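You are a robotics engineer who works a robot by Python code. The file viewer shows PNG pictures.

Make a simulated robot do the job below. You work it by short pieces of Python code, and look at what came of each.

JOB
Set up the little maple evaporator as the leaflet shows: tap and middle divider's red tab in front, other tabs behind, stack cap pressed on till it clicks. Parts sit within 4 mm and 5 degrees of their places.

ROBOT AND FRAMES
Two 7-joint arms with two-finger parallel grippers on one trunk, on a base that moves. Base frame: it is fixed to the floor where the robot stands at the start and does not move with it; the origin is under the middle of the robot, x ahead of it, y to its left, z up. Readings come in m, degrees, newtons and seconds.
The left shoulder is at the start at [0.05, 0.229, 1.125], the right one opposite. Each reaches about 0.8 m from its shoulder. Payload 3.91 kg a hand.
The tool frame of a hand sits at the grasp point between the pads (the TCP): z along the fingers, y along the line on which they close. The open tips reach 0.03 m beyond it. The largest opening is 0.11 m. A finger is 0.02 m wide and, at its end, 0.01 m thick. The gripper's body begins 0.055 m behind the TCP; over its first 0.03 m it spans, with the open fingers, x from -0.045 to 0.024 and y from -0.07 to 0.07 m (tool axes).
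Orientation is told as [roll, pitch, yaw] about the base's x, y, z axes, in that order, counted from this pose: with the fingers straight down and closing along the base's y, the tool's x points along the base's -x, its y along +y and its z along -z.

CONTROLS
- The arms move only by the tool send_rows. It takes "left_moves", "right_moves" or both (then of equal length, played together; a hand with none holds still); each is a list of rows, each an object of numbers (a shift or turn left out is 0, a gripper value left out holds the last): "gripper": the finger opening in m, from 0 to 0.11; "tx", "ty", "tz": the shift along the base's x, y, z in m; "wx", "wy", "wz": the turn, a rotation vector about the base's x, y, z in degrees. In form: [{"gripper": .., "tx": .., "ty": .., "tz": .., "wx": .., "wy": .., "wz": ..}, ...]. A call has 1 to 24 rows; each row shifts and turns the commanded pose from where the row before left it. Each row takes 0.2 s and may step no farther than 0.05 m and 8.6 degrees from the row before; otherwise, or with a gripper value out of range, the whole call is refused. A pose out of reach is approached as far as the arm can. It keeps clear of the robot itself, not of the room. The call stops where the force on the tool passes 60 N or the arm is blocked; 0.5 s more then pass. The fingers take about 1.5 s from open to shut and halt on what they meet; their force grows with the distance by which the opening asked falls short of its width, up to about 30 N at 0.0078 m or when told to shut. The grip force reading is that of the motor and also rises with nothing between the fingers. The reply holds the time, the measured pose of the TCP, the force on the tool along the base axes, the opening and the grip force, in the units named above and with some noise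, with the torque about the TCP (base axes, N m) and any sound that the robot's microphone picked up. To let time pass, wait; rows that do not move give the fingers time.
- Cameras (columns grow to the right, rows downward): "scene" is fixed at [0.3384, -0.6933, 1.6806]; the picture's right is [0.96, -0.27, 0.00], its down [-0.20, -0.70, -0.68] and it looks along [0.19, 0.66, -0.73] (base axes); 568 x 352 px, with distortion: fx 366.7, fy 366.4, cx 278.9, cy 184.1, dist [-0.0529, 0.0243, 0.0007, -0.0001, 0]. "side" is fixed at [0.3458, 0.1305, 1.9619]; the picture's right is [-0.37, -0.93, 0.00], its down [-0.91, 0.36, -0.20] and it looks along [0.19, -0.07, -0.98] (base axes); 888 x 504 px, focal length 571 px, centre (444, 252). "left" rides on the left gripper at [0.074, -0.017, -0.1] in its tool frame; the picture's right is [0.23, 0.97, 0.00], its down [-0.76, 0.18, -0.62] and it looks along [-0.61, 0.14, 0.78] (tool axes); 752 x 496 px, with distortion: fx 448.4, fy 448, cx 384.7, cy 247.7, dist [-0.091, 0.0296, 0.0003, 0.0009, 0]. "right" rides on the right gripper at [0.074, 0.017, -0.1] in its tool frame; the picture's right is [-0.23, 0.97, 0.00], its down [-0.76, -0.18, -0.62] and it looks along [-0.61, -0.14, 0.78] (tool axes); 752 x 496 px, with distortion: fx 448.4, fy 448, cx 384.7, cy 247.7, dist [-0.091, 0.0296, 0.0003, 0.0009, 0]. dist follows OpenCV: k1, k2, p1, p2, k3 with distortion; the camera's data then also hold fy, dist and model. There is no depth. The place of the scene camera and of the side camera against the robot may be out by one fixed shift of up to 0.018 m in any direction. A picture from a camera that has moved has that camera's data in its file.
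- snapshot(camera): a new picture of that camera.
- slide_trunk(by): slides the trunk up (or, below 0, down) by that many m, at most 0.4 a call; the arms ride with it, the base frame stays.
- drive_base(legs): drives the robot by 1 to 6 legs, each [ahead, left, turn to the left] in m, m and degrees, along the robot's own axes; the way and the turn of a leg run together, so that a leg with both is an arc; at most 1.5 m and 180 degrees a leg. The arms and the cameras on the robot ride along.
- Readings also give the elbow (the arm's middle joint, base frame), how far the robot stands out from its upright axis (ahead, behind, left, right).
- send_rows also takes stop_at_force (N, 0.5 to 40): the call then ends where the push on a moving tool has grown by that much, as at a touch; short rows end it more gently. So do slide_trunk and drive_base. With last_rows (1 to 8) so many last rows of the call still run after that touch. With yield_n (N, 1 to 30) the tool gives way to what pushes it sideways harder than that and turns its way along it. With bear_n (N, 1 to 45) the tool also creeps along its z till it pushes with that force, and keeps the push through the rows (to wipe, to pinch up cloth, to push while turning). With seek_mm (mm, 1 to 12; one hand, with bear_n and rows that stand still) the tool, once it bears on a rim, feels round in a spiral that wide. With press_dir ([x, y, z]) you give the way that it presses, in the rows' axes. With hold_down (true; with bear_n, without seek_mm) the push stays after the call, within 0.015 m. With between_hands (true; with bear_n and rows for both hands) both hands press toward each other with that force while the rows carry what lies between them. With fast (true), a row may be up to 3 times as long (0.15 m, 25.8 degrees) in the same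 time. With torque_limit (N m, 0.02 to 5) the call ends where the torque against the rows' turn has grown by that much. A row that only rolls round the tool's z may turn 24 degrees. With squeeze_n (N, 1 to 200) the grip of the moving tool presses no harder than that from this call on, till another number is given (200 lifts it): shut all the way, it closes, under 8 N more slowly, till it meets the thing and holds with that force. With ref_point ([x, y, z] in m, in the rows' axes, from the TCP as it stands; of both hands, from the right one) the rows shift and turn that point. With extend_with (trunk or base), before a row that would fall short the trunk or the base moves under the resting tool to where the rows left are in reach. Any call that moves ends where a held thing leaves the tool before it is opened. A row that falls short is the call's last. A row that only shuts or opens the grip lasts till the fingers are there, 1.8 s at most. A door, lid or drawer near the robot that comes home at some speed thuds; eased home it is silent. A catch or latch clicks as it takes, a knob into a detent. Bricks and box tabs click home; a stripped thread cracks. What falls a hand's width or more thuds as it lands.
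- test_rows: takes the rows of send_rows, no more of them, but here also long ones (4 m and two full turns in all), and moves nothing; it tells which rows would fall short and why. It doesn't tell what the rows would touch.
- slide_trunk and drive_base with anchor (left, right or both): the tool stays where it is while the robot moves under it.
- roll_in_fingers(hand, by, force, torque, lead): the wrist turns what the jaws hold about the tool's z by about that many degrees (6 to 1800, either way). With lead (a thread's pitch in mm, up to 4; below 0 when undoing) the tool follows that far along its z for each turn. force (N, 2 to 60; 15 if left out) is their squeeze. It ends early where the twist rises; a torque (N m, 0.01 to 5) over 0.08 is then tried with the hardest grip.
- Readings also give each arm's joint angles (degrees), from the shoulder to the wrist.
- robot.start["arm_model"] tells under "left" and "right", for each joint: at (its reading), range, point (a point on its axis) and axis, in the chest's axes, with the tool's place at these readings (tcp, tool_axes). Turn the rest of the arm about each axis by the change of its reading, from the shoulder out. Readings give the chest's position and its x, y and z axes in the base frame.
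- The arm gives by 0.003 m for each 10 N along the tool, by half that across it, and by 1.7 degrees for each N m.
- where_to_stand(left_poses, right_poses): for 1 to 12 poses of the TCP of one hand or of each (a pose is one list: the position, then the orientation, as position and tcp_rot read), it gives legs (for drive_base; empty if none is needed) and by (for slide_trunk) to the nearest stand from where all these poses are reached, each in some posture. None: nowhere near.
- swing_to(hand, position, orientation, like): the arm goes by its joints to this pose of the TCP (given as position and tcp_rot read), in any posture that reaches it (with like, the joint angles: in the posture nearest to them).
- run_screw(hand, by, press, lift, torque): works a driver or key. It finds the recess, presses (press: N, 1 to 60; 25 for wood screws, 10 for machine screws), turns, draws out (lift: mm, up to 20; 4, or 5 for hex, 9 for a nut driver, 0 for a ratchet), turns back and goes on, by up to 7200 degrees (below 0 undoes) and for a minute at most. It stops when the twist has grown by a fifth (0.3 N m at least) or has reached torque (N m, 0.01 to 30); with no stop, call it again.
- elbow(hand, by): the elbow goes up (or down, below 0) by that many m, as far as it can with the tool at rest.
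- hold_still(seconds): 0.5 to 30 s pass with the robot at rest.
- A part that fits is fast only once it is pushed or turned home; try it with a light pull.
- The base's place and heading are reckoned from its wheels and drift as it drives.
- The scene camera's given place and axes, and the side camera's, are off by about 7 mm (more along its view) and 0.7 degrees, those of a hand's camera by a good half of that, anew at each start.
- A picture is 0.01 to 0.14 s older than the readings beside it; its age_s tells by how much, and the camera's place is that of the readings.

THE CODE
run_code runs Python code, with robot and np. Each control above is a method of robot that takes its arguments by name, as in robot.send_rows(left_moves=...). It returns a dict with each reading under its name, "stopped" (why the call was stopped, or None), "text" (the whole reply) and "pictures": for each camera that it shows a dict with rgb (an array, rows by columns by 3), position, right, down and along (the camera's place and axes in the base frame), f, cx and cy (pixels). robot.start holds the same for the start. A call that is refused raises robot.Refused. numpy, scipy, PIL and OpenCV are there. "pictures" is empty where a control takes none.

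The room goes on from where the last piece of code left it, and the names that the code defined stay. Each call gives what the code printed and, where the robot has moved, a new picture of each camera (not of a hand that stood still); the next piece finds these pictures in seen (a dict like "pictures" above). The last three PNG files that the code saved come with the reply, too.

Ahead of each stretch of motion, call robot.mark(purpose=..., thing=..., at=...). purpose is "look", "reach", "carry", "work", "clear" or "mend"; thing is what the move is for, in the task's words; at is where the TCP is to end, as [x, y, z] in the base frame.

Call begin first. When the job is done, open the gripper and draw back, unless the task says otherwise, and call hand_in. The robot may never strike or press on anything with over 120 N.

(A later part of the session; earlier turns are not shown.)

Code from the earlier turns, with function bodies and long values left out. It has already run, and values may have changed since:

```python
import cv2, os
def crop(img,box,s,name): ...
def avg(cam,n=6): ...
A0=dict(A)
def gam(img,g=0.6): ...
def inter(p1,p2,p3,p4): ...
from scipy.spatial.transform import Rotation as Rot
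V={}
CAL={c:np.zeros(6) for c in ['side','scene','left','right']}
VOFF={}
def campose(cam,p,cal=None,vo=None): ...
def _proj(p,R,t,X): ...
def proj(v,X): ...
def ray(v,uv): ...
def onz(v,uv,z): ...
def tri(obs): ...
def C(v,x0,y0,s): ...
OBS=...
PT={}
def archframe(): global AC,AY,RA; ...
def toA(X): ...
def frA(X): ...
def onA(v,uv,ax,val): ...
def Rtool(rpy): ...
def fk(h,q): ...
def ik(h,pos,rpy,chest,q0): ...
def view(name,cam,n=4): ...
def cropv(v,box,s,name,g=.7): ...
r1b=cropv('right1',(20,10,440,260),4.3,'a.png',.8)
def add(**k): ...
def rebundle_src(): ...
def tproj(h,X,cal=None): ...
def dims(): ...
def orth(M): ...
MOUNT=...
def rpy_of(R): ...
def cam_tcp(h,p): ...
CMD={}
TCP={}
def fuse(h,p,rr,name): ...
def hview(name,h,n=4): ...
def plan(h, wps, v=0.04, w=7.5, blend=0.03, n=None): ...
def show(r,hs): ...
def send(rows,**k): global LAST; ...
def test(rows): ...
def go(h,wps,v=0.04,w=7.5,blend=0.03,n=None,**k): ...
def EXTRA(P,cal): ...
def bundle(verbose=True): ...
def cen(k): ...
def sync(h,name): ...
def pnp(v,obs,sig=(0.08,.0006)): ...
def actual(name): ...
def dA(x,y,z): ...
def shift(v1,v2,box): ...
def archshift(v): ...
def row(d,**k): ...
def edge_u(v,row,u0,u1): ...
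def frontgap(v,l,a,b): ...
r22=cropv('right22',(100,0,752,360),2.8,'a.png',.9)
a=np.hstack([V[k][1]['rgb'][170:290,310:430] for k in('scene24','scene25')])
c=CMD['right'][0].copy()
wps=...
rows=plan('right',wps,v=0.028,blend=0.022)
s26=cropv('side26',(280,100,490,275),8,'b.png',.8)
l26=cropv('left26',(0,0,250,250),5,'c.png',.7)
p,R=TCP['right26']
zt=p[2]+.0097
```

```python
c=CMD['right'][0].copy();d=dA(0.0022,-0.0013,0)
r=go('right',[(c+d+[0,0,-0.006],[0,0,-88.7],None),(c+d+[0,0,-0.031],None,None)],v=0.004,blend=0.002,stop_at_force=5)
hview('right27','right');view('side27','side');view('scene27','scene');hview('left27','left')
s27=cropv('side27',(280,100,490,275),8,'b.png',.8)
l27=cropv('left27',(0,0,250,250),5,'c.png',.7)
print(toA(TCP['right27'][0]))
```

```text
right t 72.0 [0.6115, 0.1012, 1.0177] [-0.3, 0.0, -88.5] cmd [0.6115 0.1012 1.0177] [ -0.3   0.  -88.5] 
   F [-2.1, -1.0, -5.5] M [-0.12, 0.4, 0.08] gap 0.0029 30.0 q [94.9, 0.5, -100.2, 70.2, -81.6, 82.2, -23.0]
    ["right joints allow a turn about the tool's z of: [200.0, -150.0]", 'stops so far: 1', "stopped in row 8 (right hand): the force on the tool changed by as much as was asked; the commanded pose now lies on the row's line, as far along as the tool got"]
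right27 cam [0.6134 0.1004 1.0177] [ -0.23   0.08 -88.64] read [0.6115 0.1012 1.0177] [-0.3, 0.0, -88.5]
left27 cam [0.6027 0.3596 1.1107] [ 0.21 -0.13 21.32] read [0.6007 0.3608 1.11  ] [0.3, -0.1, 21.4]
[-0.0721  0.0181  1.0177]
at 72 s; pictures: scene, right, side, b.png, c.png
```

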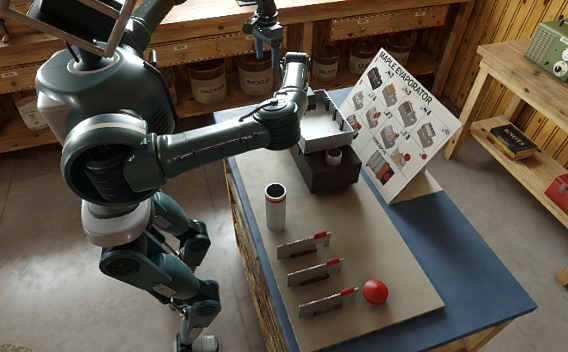

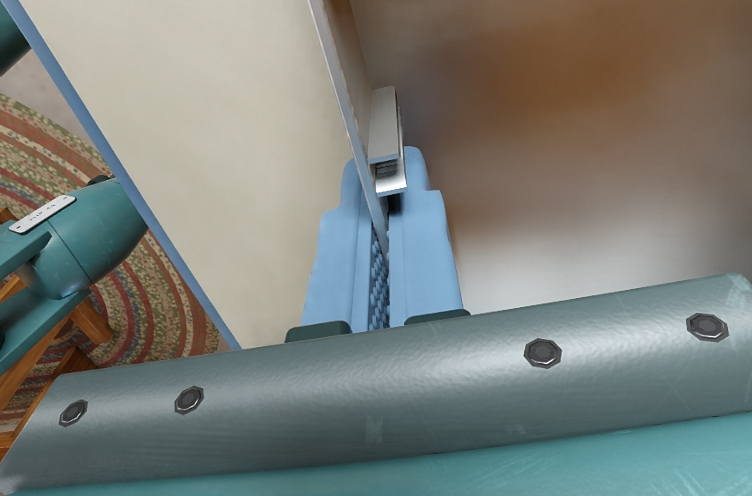

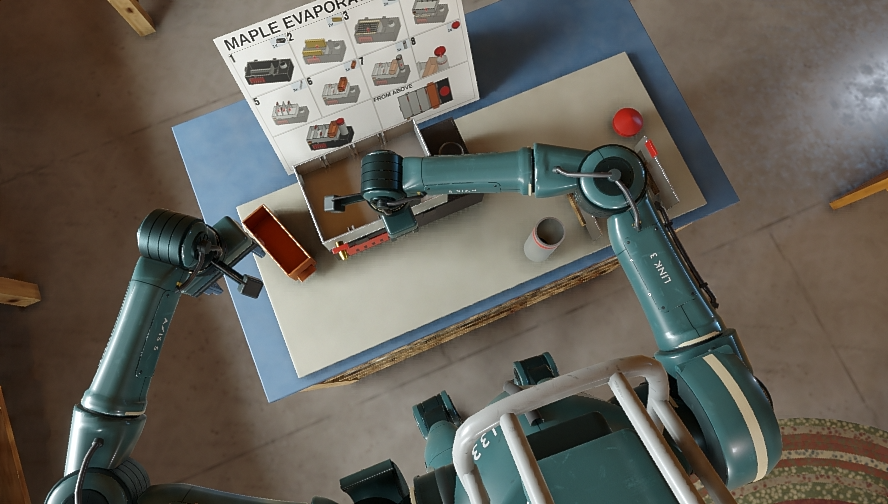

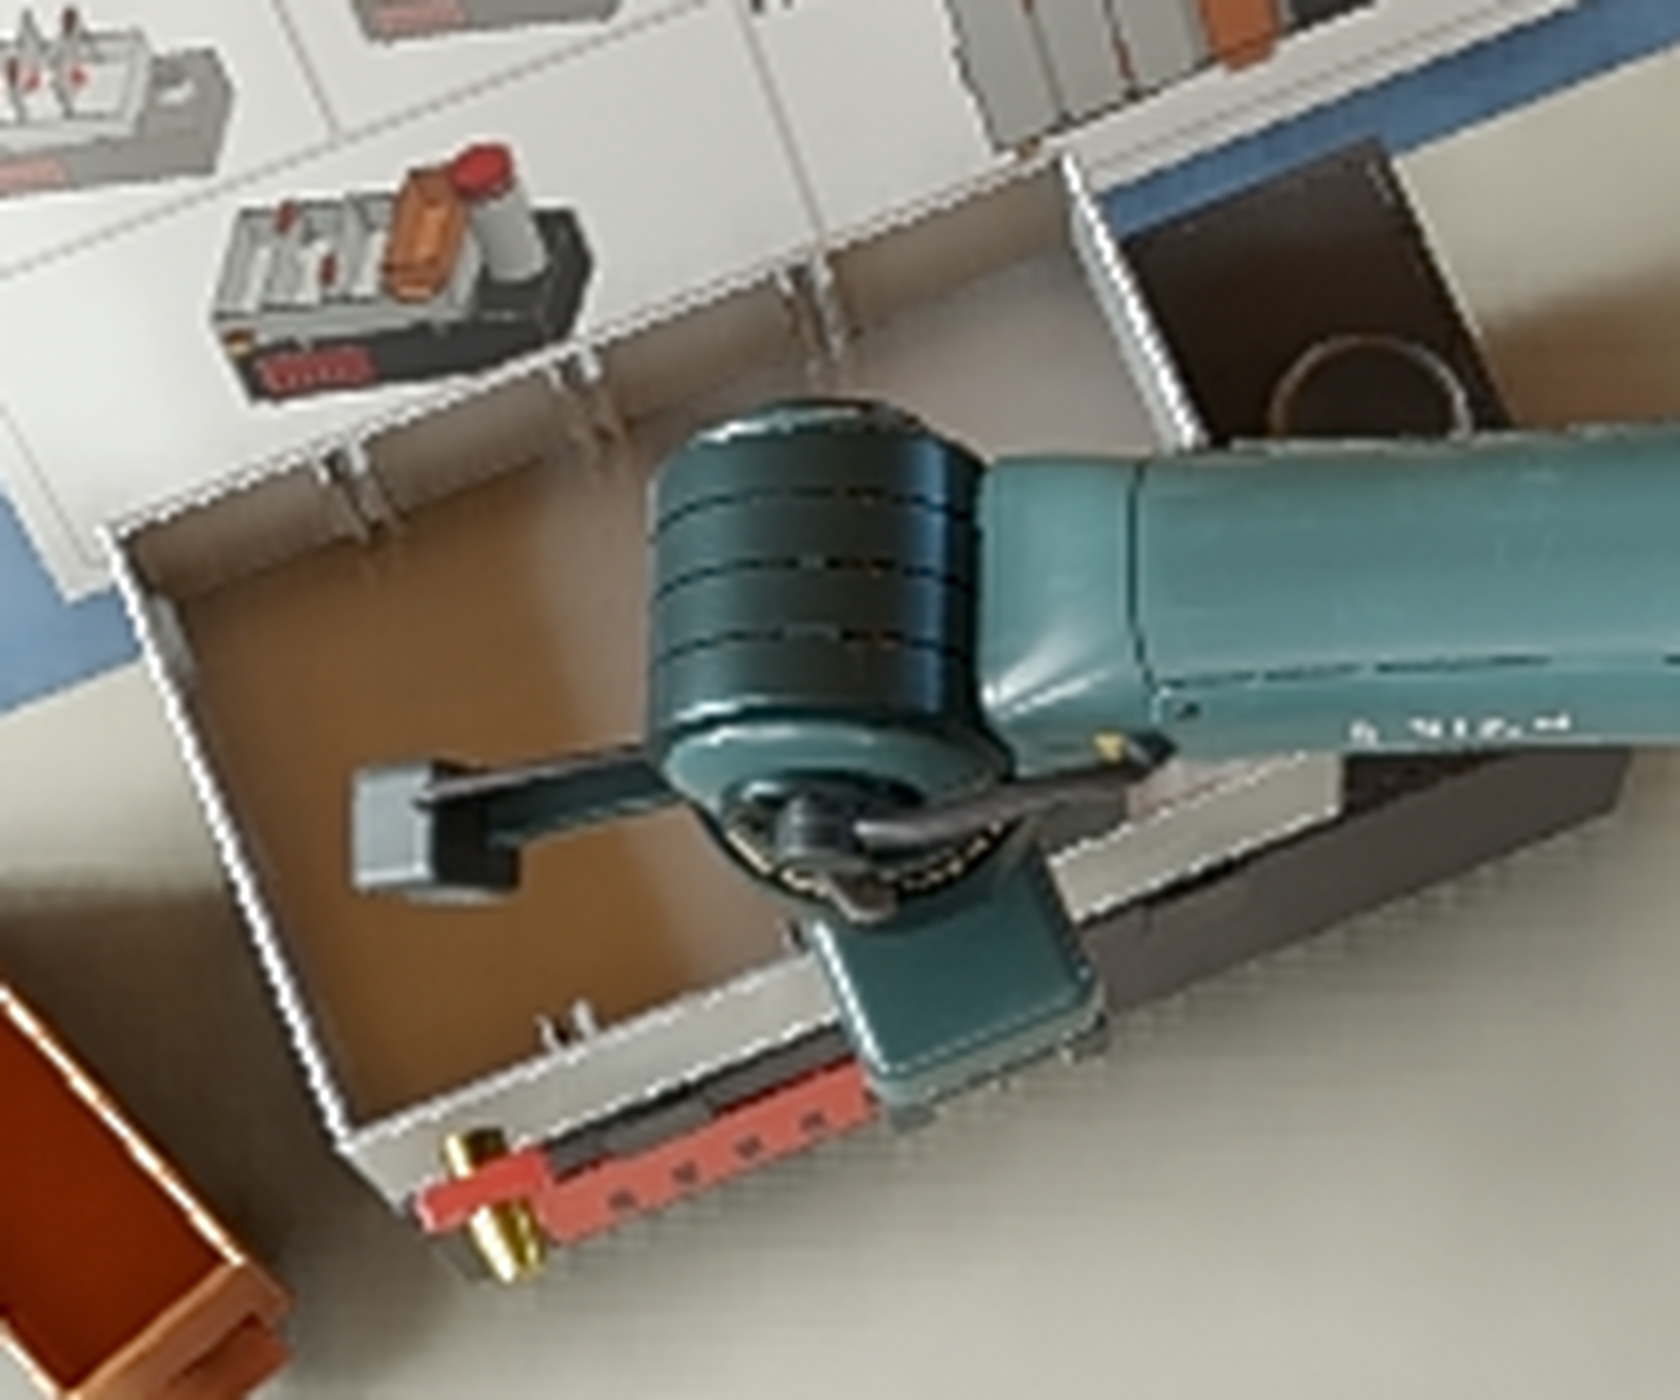

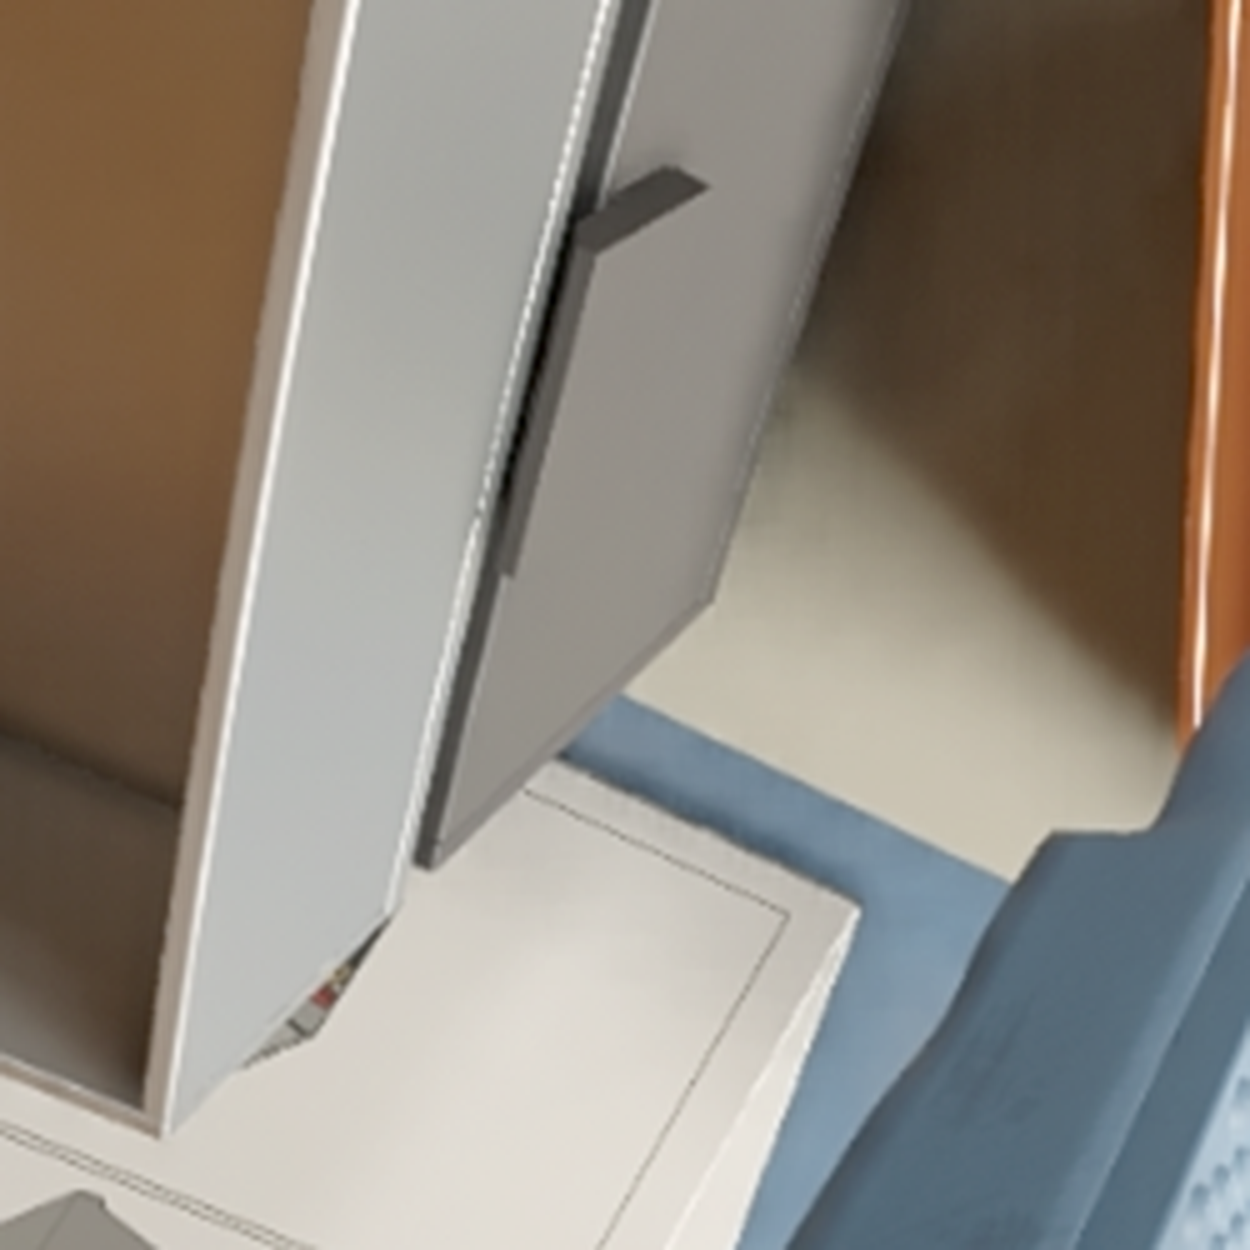

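```python
VOFF['left27']=VOFF['left26'];zt=1.0177+.0097
print(onA(*l27(161,1139),2,zt),onA(*s27(103,528),2,zt),onA(*s27(340,1152),2,zt),onA(*s27(1072,145),2,zt))
c=CMD['right'][0].copy();d=dA(-0.0012,0.0004,0)
r=go('right',[(c+d+[0,0,-0.001],None,None),(c+d+[0,0,-0.013],None,None)],v=0.003,blend=0.001,stop_at_force=7)
hview('right28','right');view('side28','side');view('scene28','scene');hview('left28','left')
l28=cropv('left28',(0,0,250,250),5,'c.png',.7)
print(toA(TCP['right28'][0]))
```

```text
[0.0749 0.1495 1.0274] [0.0751 0.1489 1.0274] [-0.0734  0.1503  1.0274] [ 0.0749 -0.0759  1.0274]
right t 73.9 [0.6122, 0.1009, 1.0106] [0.0, 0.3, -88.5] cmd [0.6122 0.1009 1.0106] [  0.    0.3 -88.5] 
   F [-2.5, 0.2, -5.0] M [-0.08, 0.28, 0.09] gap 0.0029 29.9 q [94.3, 0.6, -100.6, 70.5, -82.3, 81.2, -22.7]
    ["right joints allow a turn about the tool's z of: [200.0, -150.0]", 'stops so far: 1', "stopped in row 7 (right hand): the force on the tool changed by as much as was asked; the commanded pose now lies on the row's line, as far along as the tool got"]
right28 cam [0.6133 0.1003 1.0105] [ -0.05   0.42 -88.55] read [0.6122 0.1009 1.0106] [0.0, 0.3, -88.5]
left28 cam [0.6025 0.3596 1.1107] [ 0.21 -0.13 21.32] read [0.6004 0.3608 1.1101] [0.3, -0.1, 21.4]
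[-0.0718  0.018   1.0105]
at 74 s; pictures: scene, right, side, c.png
```

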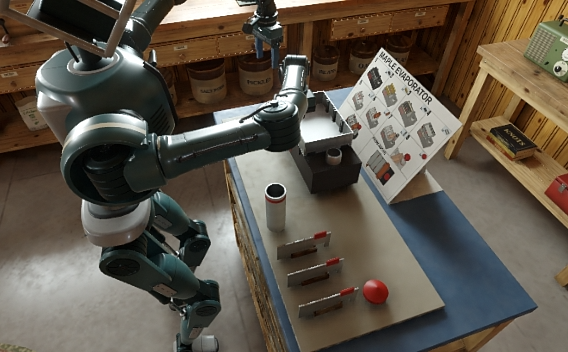

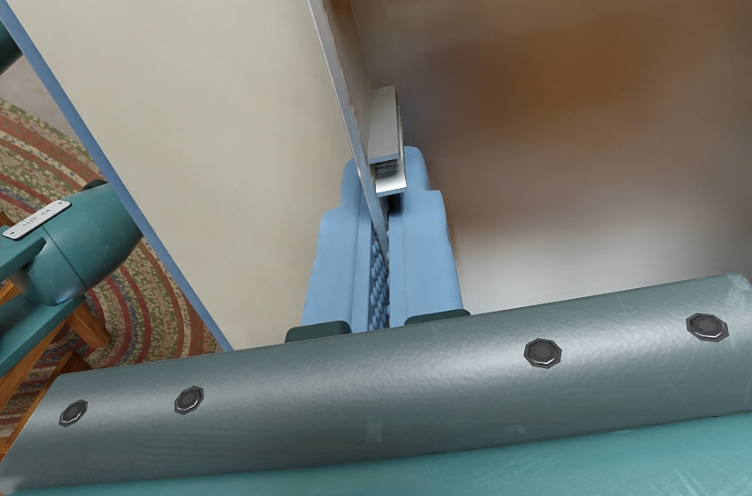

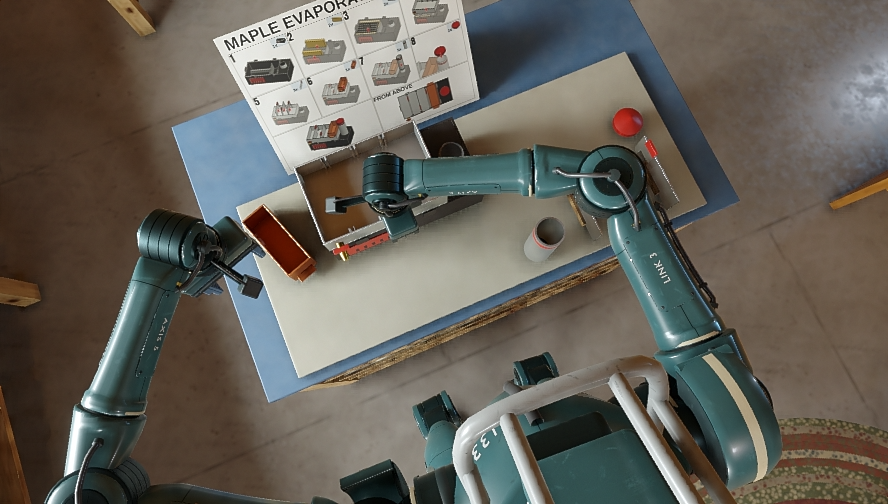

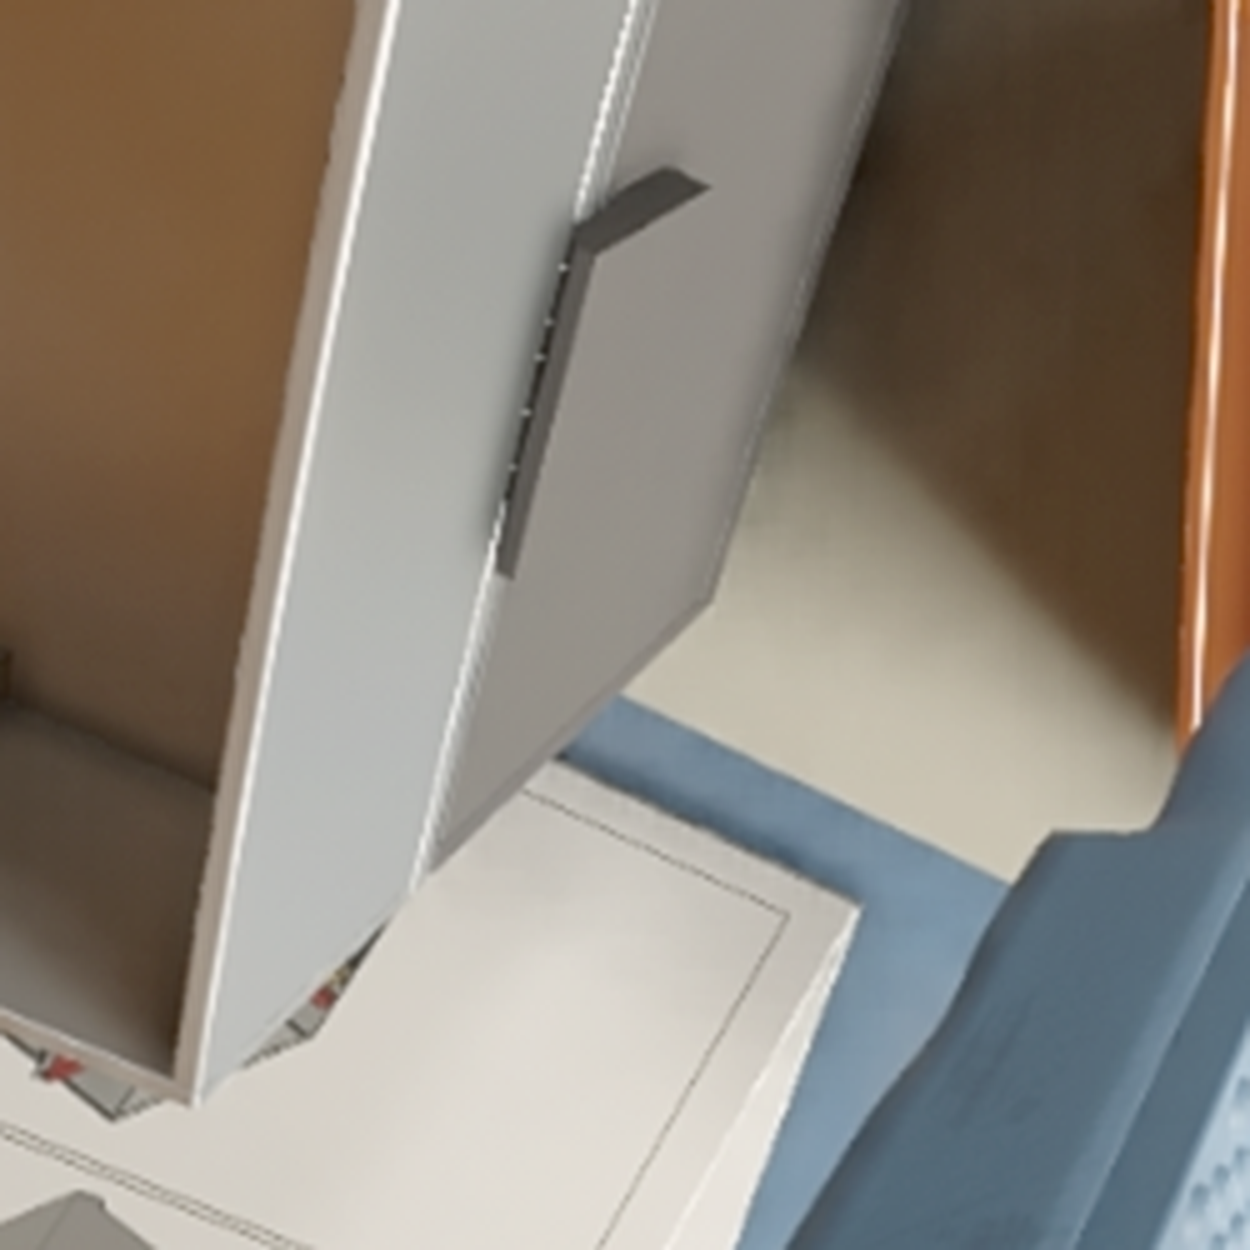

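```python
robot.mark(purpose='clear',thing='pan with the tap',at=[0.612,0.10,1.085])
r=send({'right':[row(dA(-0.0008,0,-0.0008)),{},{'gripper':0.018}]})
def dcen(k): return (PT[k+'F']+PT[k+'B'])/2
g=dcen('d1');print(g)
c=CMD['right'][0].copy()
robot.mark(purpose='reach',thing='middle divider',at=[g[0],g[1],0.932])
wps=[(c+[0,0,0.078],None,None),([g[0]+.01,g[1]+.012,1.07],[0,20,1.7],0.022),([g[0],g[1],0.985],None,None)]
rows=plan('right',wps,blend=0.025);print(len(rows),test({'right':rows})['text'])
r=send({'right':rows})
hview('right29','right');view('side29','side',6);view('scene29','scene',6);hview('left29','left')
r29=cropv('right29',(60,0,700,360),2.8,'a.png',.9)
s29=cropv('side29',(280,100,490,275),8,'b.png',.9)
l29=cropv('left29',(0,0,250,250),5,'c.png',.7)
```

```text
right t 74.8 [0.6119, 0.1017, 1.0094] [0.2, 0.5, -88.6] cmd [0.6114 0.1009 1.0098] [  0.    0.3 -88.5] 
   F [0.0, 0.3, 0.2] M [-0.01, 0.0, 0.0] gap 0.018 0.0 q [94.1, 0.6, -100.6, 70.5, -82.4, 81.1, -22.7]
    ['left_mean force: [0.47, 0.05, 0.12]', 'right_mean force: [-0.22, 0.12, -1.41]', "right joints allow a turn about the tool's z of: [200.0, -150.0]", 'stops so far: 1']
[ 0.5348 -0.2394  0.9307]
19 every row is in reach
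right t 79.0 [0.5361, -0.2364, 0.9861] [0.2, 19.8, 1.3] cmd [ 0.5348 -0.2394  0.985 ] [-0.  20.   1.7] 
   F [0.4, -1.0, 0.5] M [-0.01, 0.02, -0.04] gap 0.021 0.0 q [85.1, 54.5, -94.1, 97.7, -80.6, 97.1, -138.0]
    ["right joints allow a turn about the tool's z of: [310.0, -30.0]", 'stops so far: 1']
right29 cam [ 0.5377 -0.2371  0.9861] [ 0.08 19.86  1.31] read [ 0.5361 -0.2364  0.9861] [0.2, 19.8, 1.3]
left29 cam [0.6025 0.3594 1.1108] [ 0.21 -0.16 21.32] read [0.6004 0.3607 1.1101] [0.3, -0.2, 21.4]
at 79 s; pictures: scene, right, side, a.png, b.png, c.png
```

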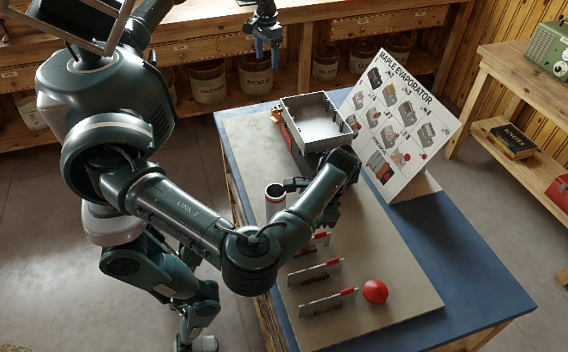

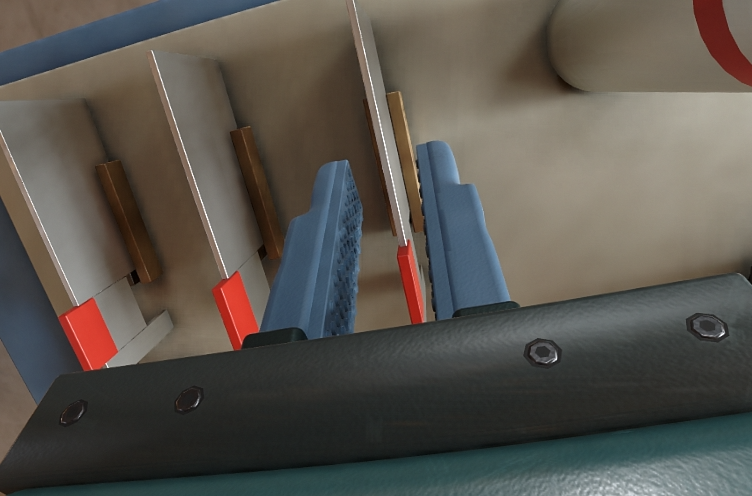

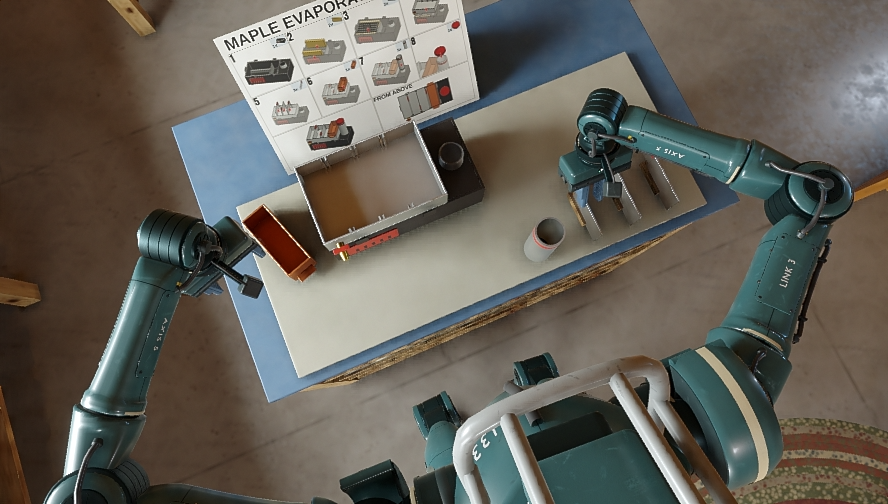

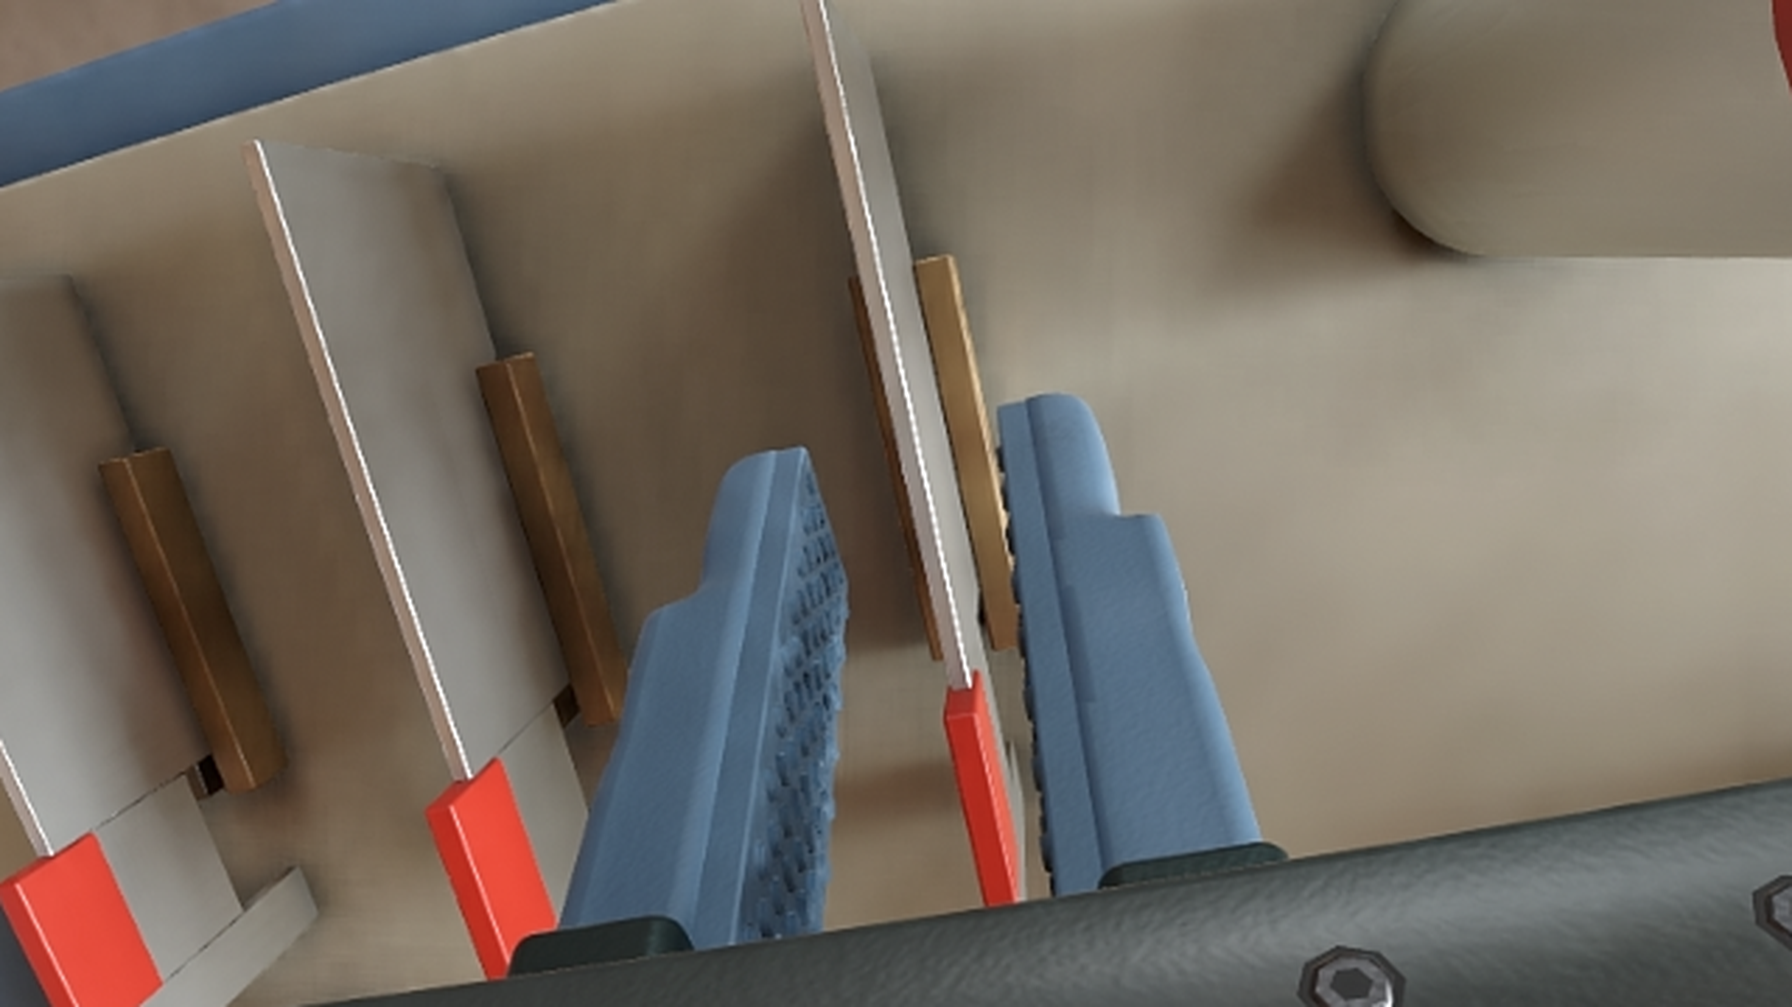

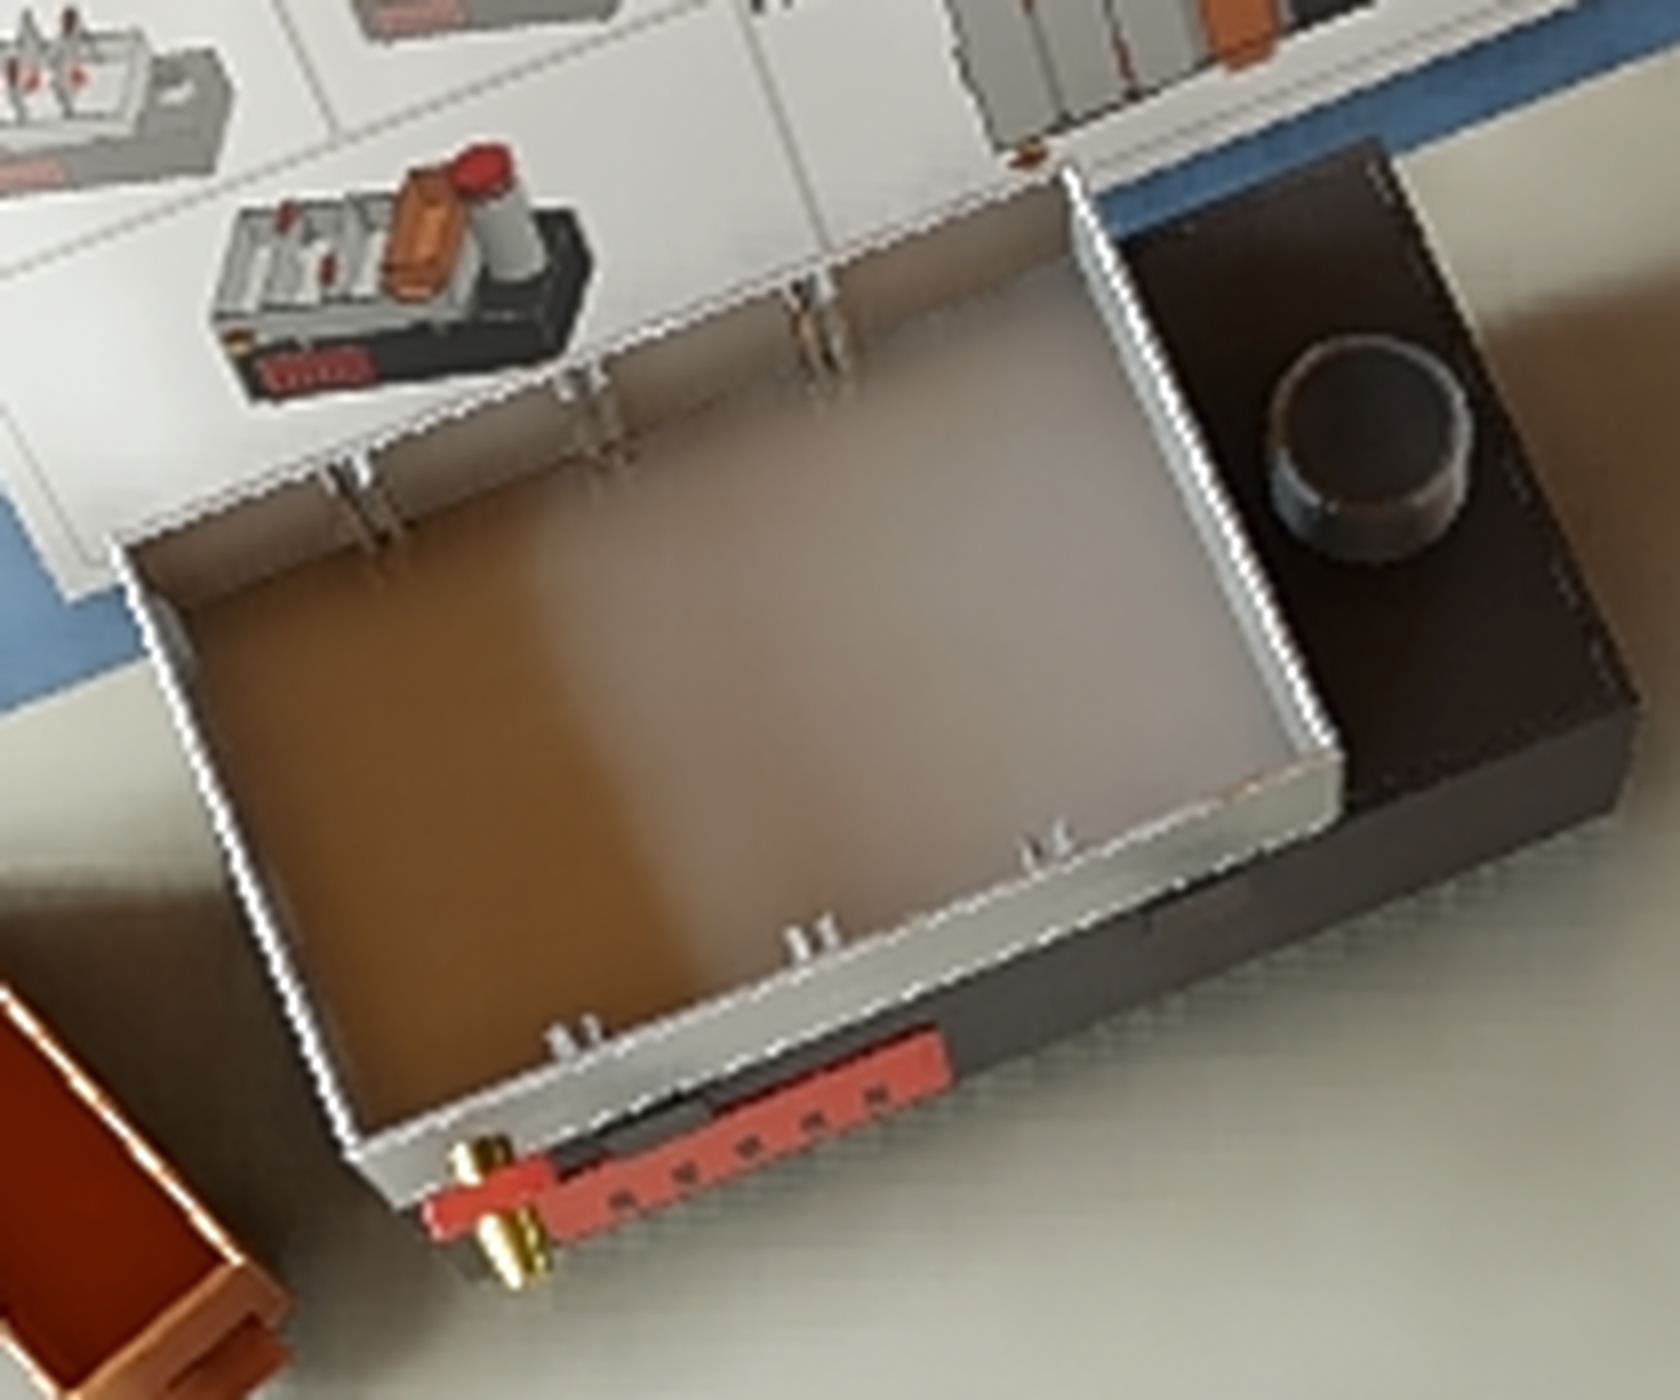

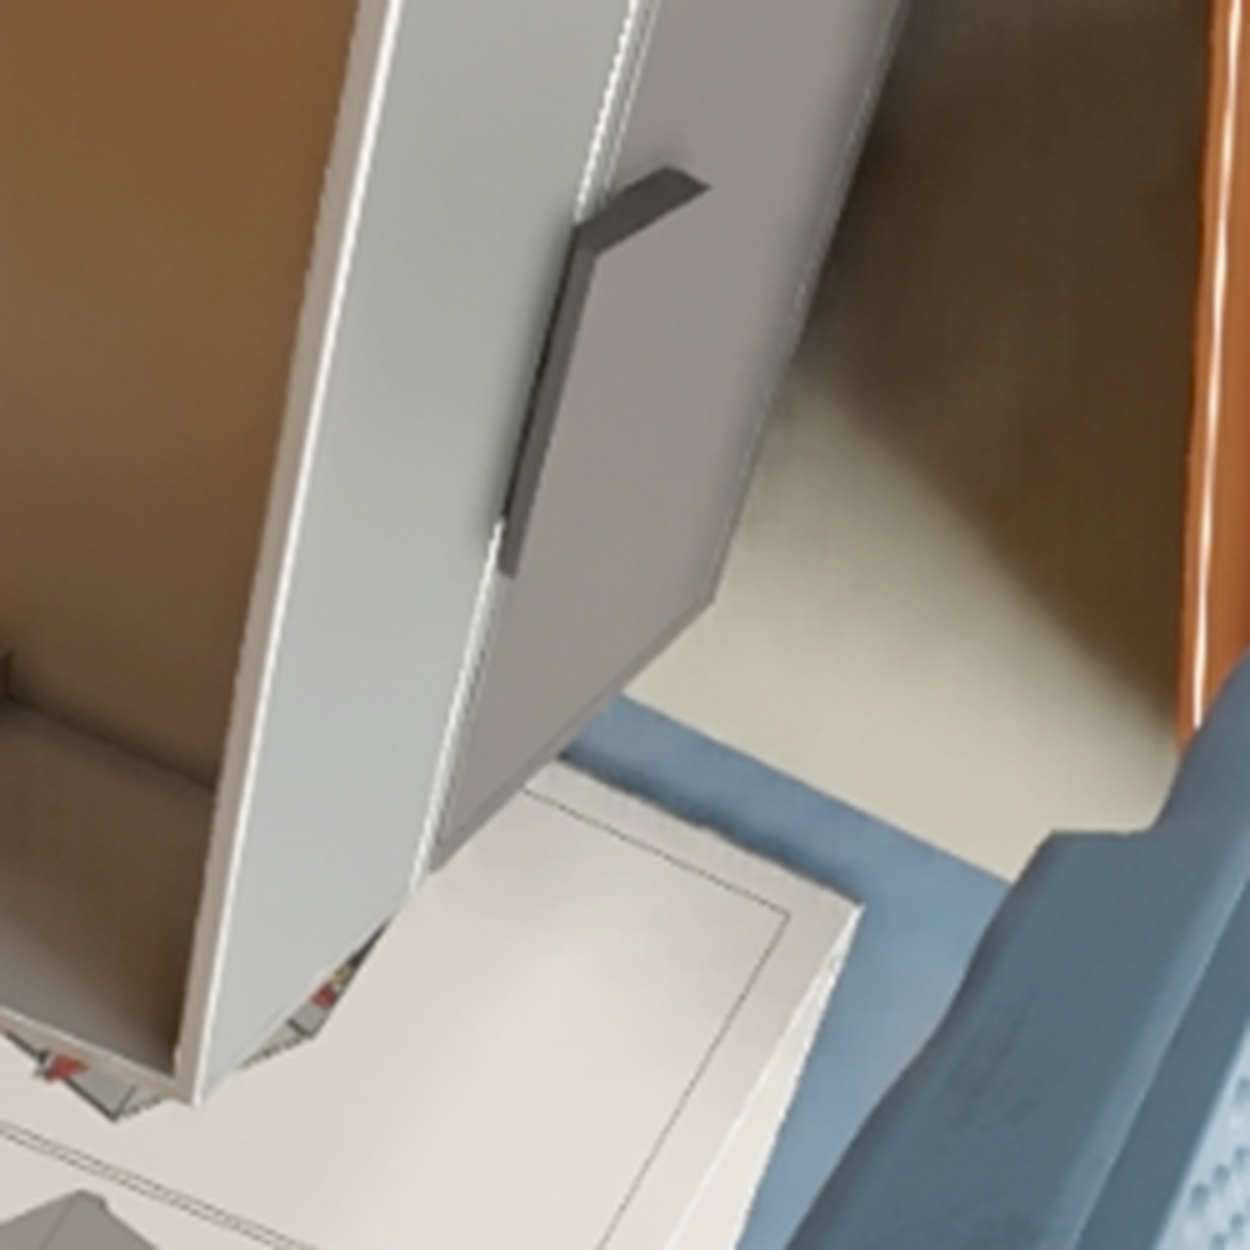

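```python
add(d2F=r29(251,141),d2Fb=r29(438,167),
    t1=[r29(962,715),r22(122,543),r1b(1239,651)],t2=[r29(439,810),r1b(941,734)],
    PBL=[l29(196,1108),s29(112,542)],aBL=l26(432,872),hBL=('left26',np.array([304.5,208.3])),matBL=('left26',np.array([299.0,222.0])))
OBS['PBL'][0]=('left26',OBS['PBL'][0][1]-[0,0.3])
bundle(['d','t1','t2','P']);archframe()
zp=1.0195
PC={k:onA(*s29(*u),2,zp) for k,u in dict(BL=(112,542),BR=(1074,160),FL=(347,1163),FR=(1343,750)).items()};print(PC,np.mean(list(PC.values()),0))
for u in [(346,468),(579,378),(804,287),(579,1037),(814,937),(1046,846)]: print('slot',onA(*s29(*u),2,zp))
p,R=actual('right29');print('tcp',p,rpy_of(R))
print('d1 top',onz(*r29(812,0),.9307),onz(*r29(958,686),.9307),'d2 top',onz(*r29(251,141),.9307),onz(*r29(462,777),.9307))
```

```text
side [ 0.22 -0.24 -0.11] [14.6  3.6  6.9]
scene [-0.53  0.04  0.02] [ -0.    8.2 -22.7]
left [ 0.   -0.02  0.16] [-2.8  1.  -1.2]
right [-0.05  0.3  -0.39] [-1.4  0.6  2.3]
  left0 [-0.02  0.   -0.07] [-1.7 -1.2  0.4]
  left1 [-0.   -0.02  0.04] [0.1 0.4 0.3]
  left11 [-0.02  0.   -0.01] [ 0.2 -0.1 -0.8]
  left14 [-0.05  0.01 -0.07] [ 0.4 -0.5 -0.5]
  left15 [-0.02 -0.    0.  ] [ 0.  -0.4 -0.2]
  left18 [ 0.03  0.01 -0.  ] [-0.2  0.9  0.2]
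  left2 [-0.01  0.01 -0.09] [-0.   0.3 -0.2]
  left26 [ 0.03  0.01 -0.03] [-0.2 -0.1 -0.1]
  left3 [-0.01  0.01  0.04] [-0.4 -0.3 -0.1]
  left5 [ 0.01 -0.02  0.02] [0.1 0.  0.3]
  left6 [-0.02 -0.    0.03] [-0.2 -0.6 -0.2]
  left8 [-0.   -0.    0.07] [ 0.  -0.5  0.1]
  left9 [-0.01 -0.01 -0.03] [ 0.6 -0.6  0.4]
  right0 [ 0.02 -0.02 -0.1 ] [-1.4 -0.8  0.1]
  right1 [ 0.02  0.   -0.  ] [-0.1  0.2  0.3]
  right15 [0.15 0.06 0.04] [-0.5  1.1  0.1]
  right22 [ 0.01  0.04 -0.01] [0.4 2.  0.2]
  right29 [-0.03 -0.01  0.05] [ 0.  -0.4 -0.4]
d1F [ 0.4641 -0.2409  0.931 ] [0.3, 0.5, 0.1, 0.3]
d2F [ 0.4665 -0.3206  0.9307] [0.3, 0.3, 0.1, 0.5, 0.4, 0.2]
d3F [ 0.4689 -0.4001  0.9309] [0.1, 0.3, 0.1]
d1B [ 0.6053 -0.2371  0.9312] [0.5, 0.2, 0.6, 0.4]
d2B [ 0.6079 -0.316   0.9309] [0.2, 0.3, 0.3]
d3B [ 0.6098 -0.3964  0.9309] [0.0, 0.0]
d1Fb [ 0.4642 -0.241   0.8713] [0.5, 0.1, 0.4, 0.3]
d2Fb [ 0.4665 -0.3203  0.8712] [0.4, 0.8, 0.8, 0.7, 0.3, 0.5]
door1 [0.606  0.1074 0.9028] [0.3, 1.1, 0.8]
door2 [0.6035 0.2075 0.901 ] [0.3, 0.2, 0.4]
t1 [ 0.5602 -0.2385  0.9395] [0.4, 0.1, 2.2]
t2 [ 0.5629 -0.3183  0.9395] [0.2, 0.6]
PBL [0.7553 0.2361 1.0215] [0.2, 0.4]
arch [0.685  0.0847 0.9704] 1.55473750789983
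{'BL': array([0.0748, 0.1491, 1.0195]), 'BR': array([ 0.075 , -0.0758,  1.0195]), 'FL': array([-0.0739,  0.1507,  1.0195]), 'FR': array([-0.0727, -0.077 ,  1.0195])} [0.0008 0.0367 1.0195]
slot [0.0708 0.0966 1.0195]
slot [0.0703 0.0427 1.0195]
slot [ 0.0707 -0.0102  1.0195]
slot [-0.0676  0.096   1.0195]
slot [-0.0667  0.0423  1.0195]
slot [-0.0675 -0.0105  1.0195]
tcp [ 0.537  -0.2373  0.9858] [ 0.1092 19.8255  1.3386]
d1 top [ 0.4661 -0.2416  0.9307] [ 0.559  -0.2392  0.9307] d2 top [ 0.4664 -0.3205  0.9307] [ 0.5614 -0.318   0.9307]
at 79 s; pictures: none, as the robot has not moved
```

```python
def halfsync(h,name,k=0.6):
    p,R=actual(name);CMD[h][0]=CMD[h][0]+k*(p-CMD[h][0]);CMD[h][1]=orth((1-k)*CMD[h][1]+k*R)
halfsync('right','right29')
g=np.array([0.5347,-0.2395,0.933])
r=go('right',[(g+[0,0,.035],[0,20,1.55],None),(g,None,0.016)],v=0.018,blend=0.005)
hview('right30','right');r30=cropv('right30',(60,0,700,360),2.8,'a.png',.9)
def tray(h,uv):
    Rm,tm=MOUNT[h];cal=CAL[h];p=A0[h];K=np.array([[p['f'],0,p['cx']],[0,p['fy'],p['cy']],[0,0,1]])
    n=cv2.undistortPoints(np.array([[uv]],float),K,np.array(p['dist'],float))[0,0]
    return tm+Rm@cal[3:],Rm@Rot.from_rotvec(cal[:3]).as_matrix()@np.array([n[0],n[1],1])
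print((proj('right30',PT['t1'])[0]-[60,0])*2.8)
```

```text
right t 80.5 [0.5317, -0.2399, 0.9328] [0.1, 20.0, 1.3] cmd [ 0.5347 -0.2395  0.933 ] [ 0.   20.    1.55] 
   F [-0.5, 0.5, 0.8] M [0.04, 0.01, 0.03] gap 0.0162 0.1 q [79.4, 53.5, -96.0, 95.4, -84.6, 91.3, -139.8]
    ["right joints allow a turn about the tool's z of: [310.0, -30.0]", 'stops so far: 1']
right30 cam [ 0.5336 -0.2411  0.9325] [ 0.1  20.09  1.24] read [ 0.5317 -0.2399  0.9328] [0.1, 20.0, 1.3]
[984.0811 931.9302]
at 81 s; pictures: scene, right, side, a.png
```

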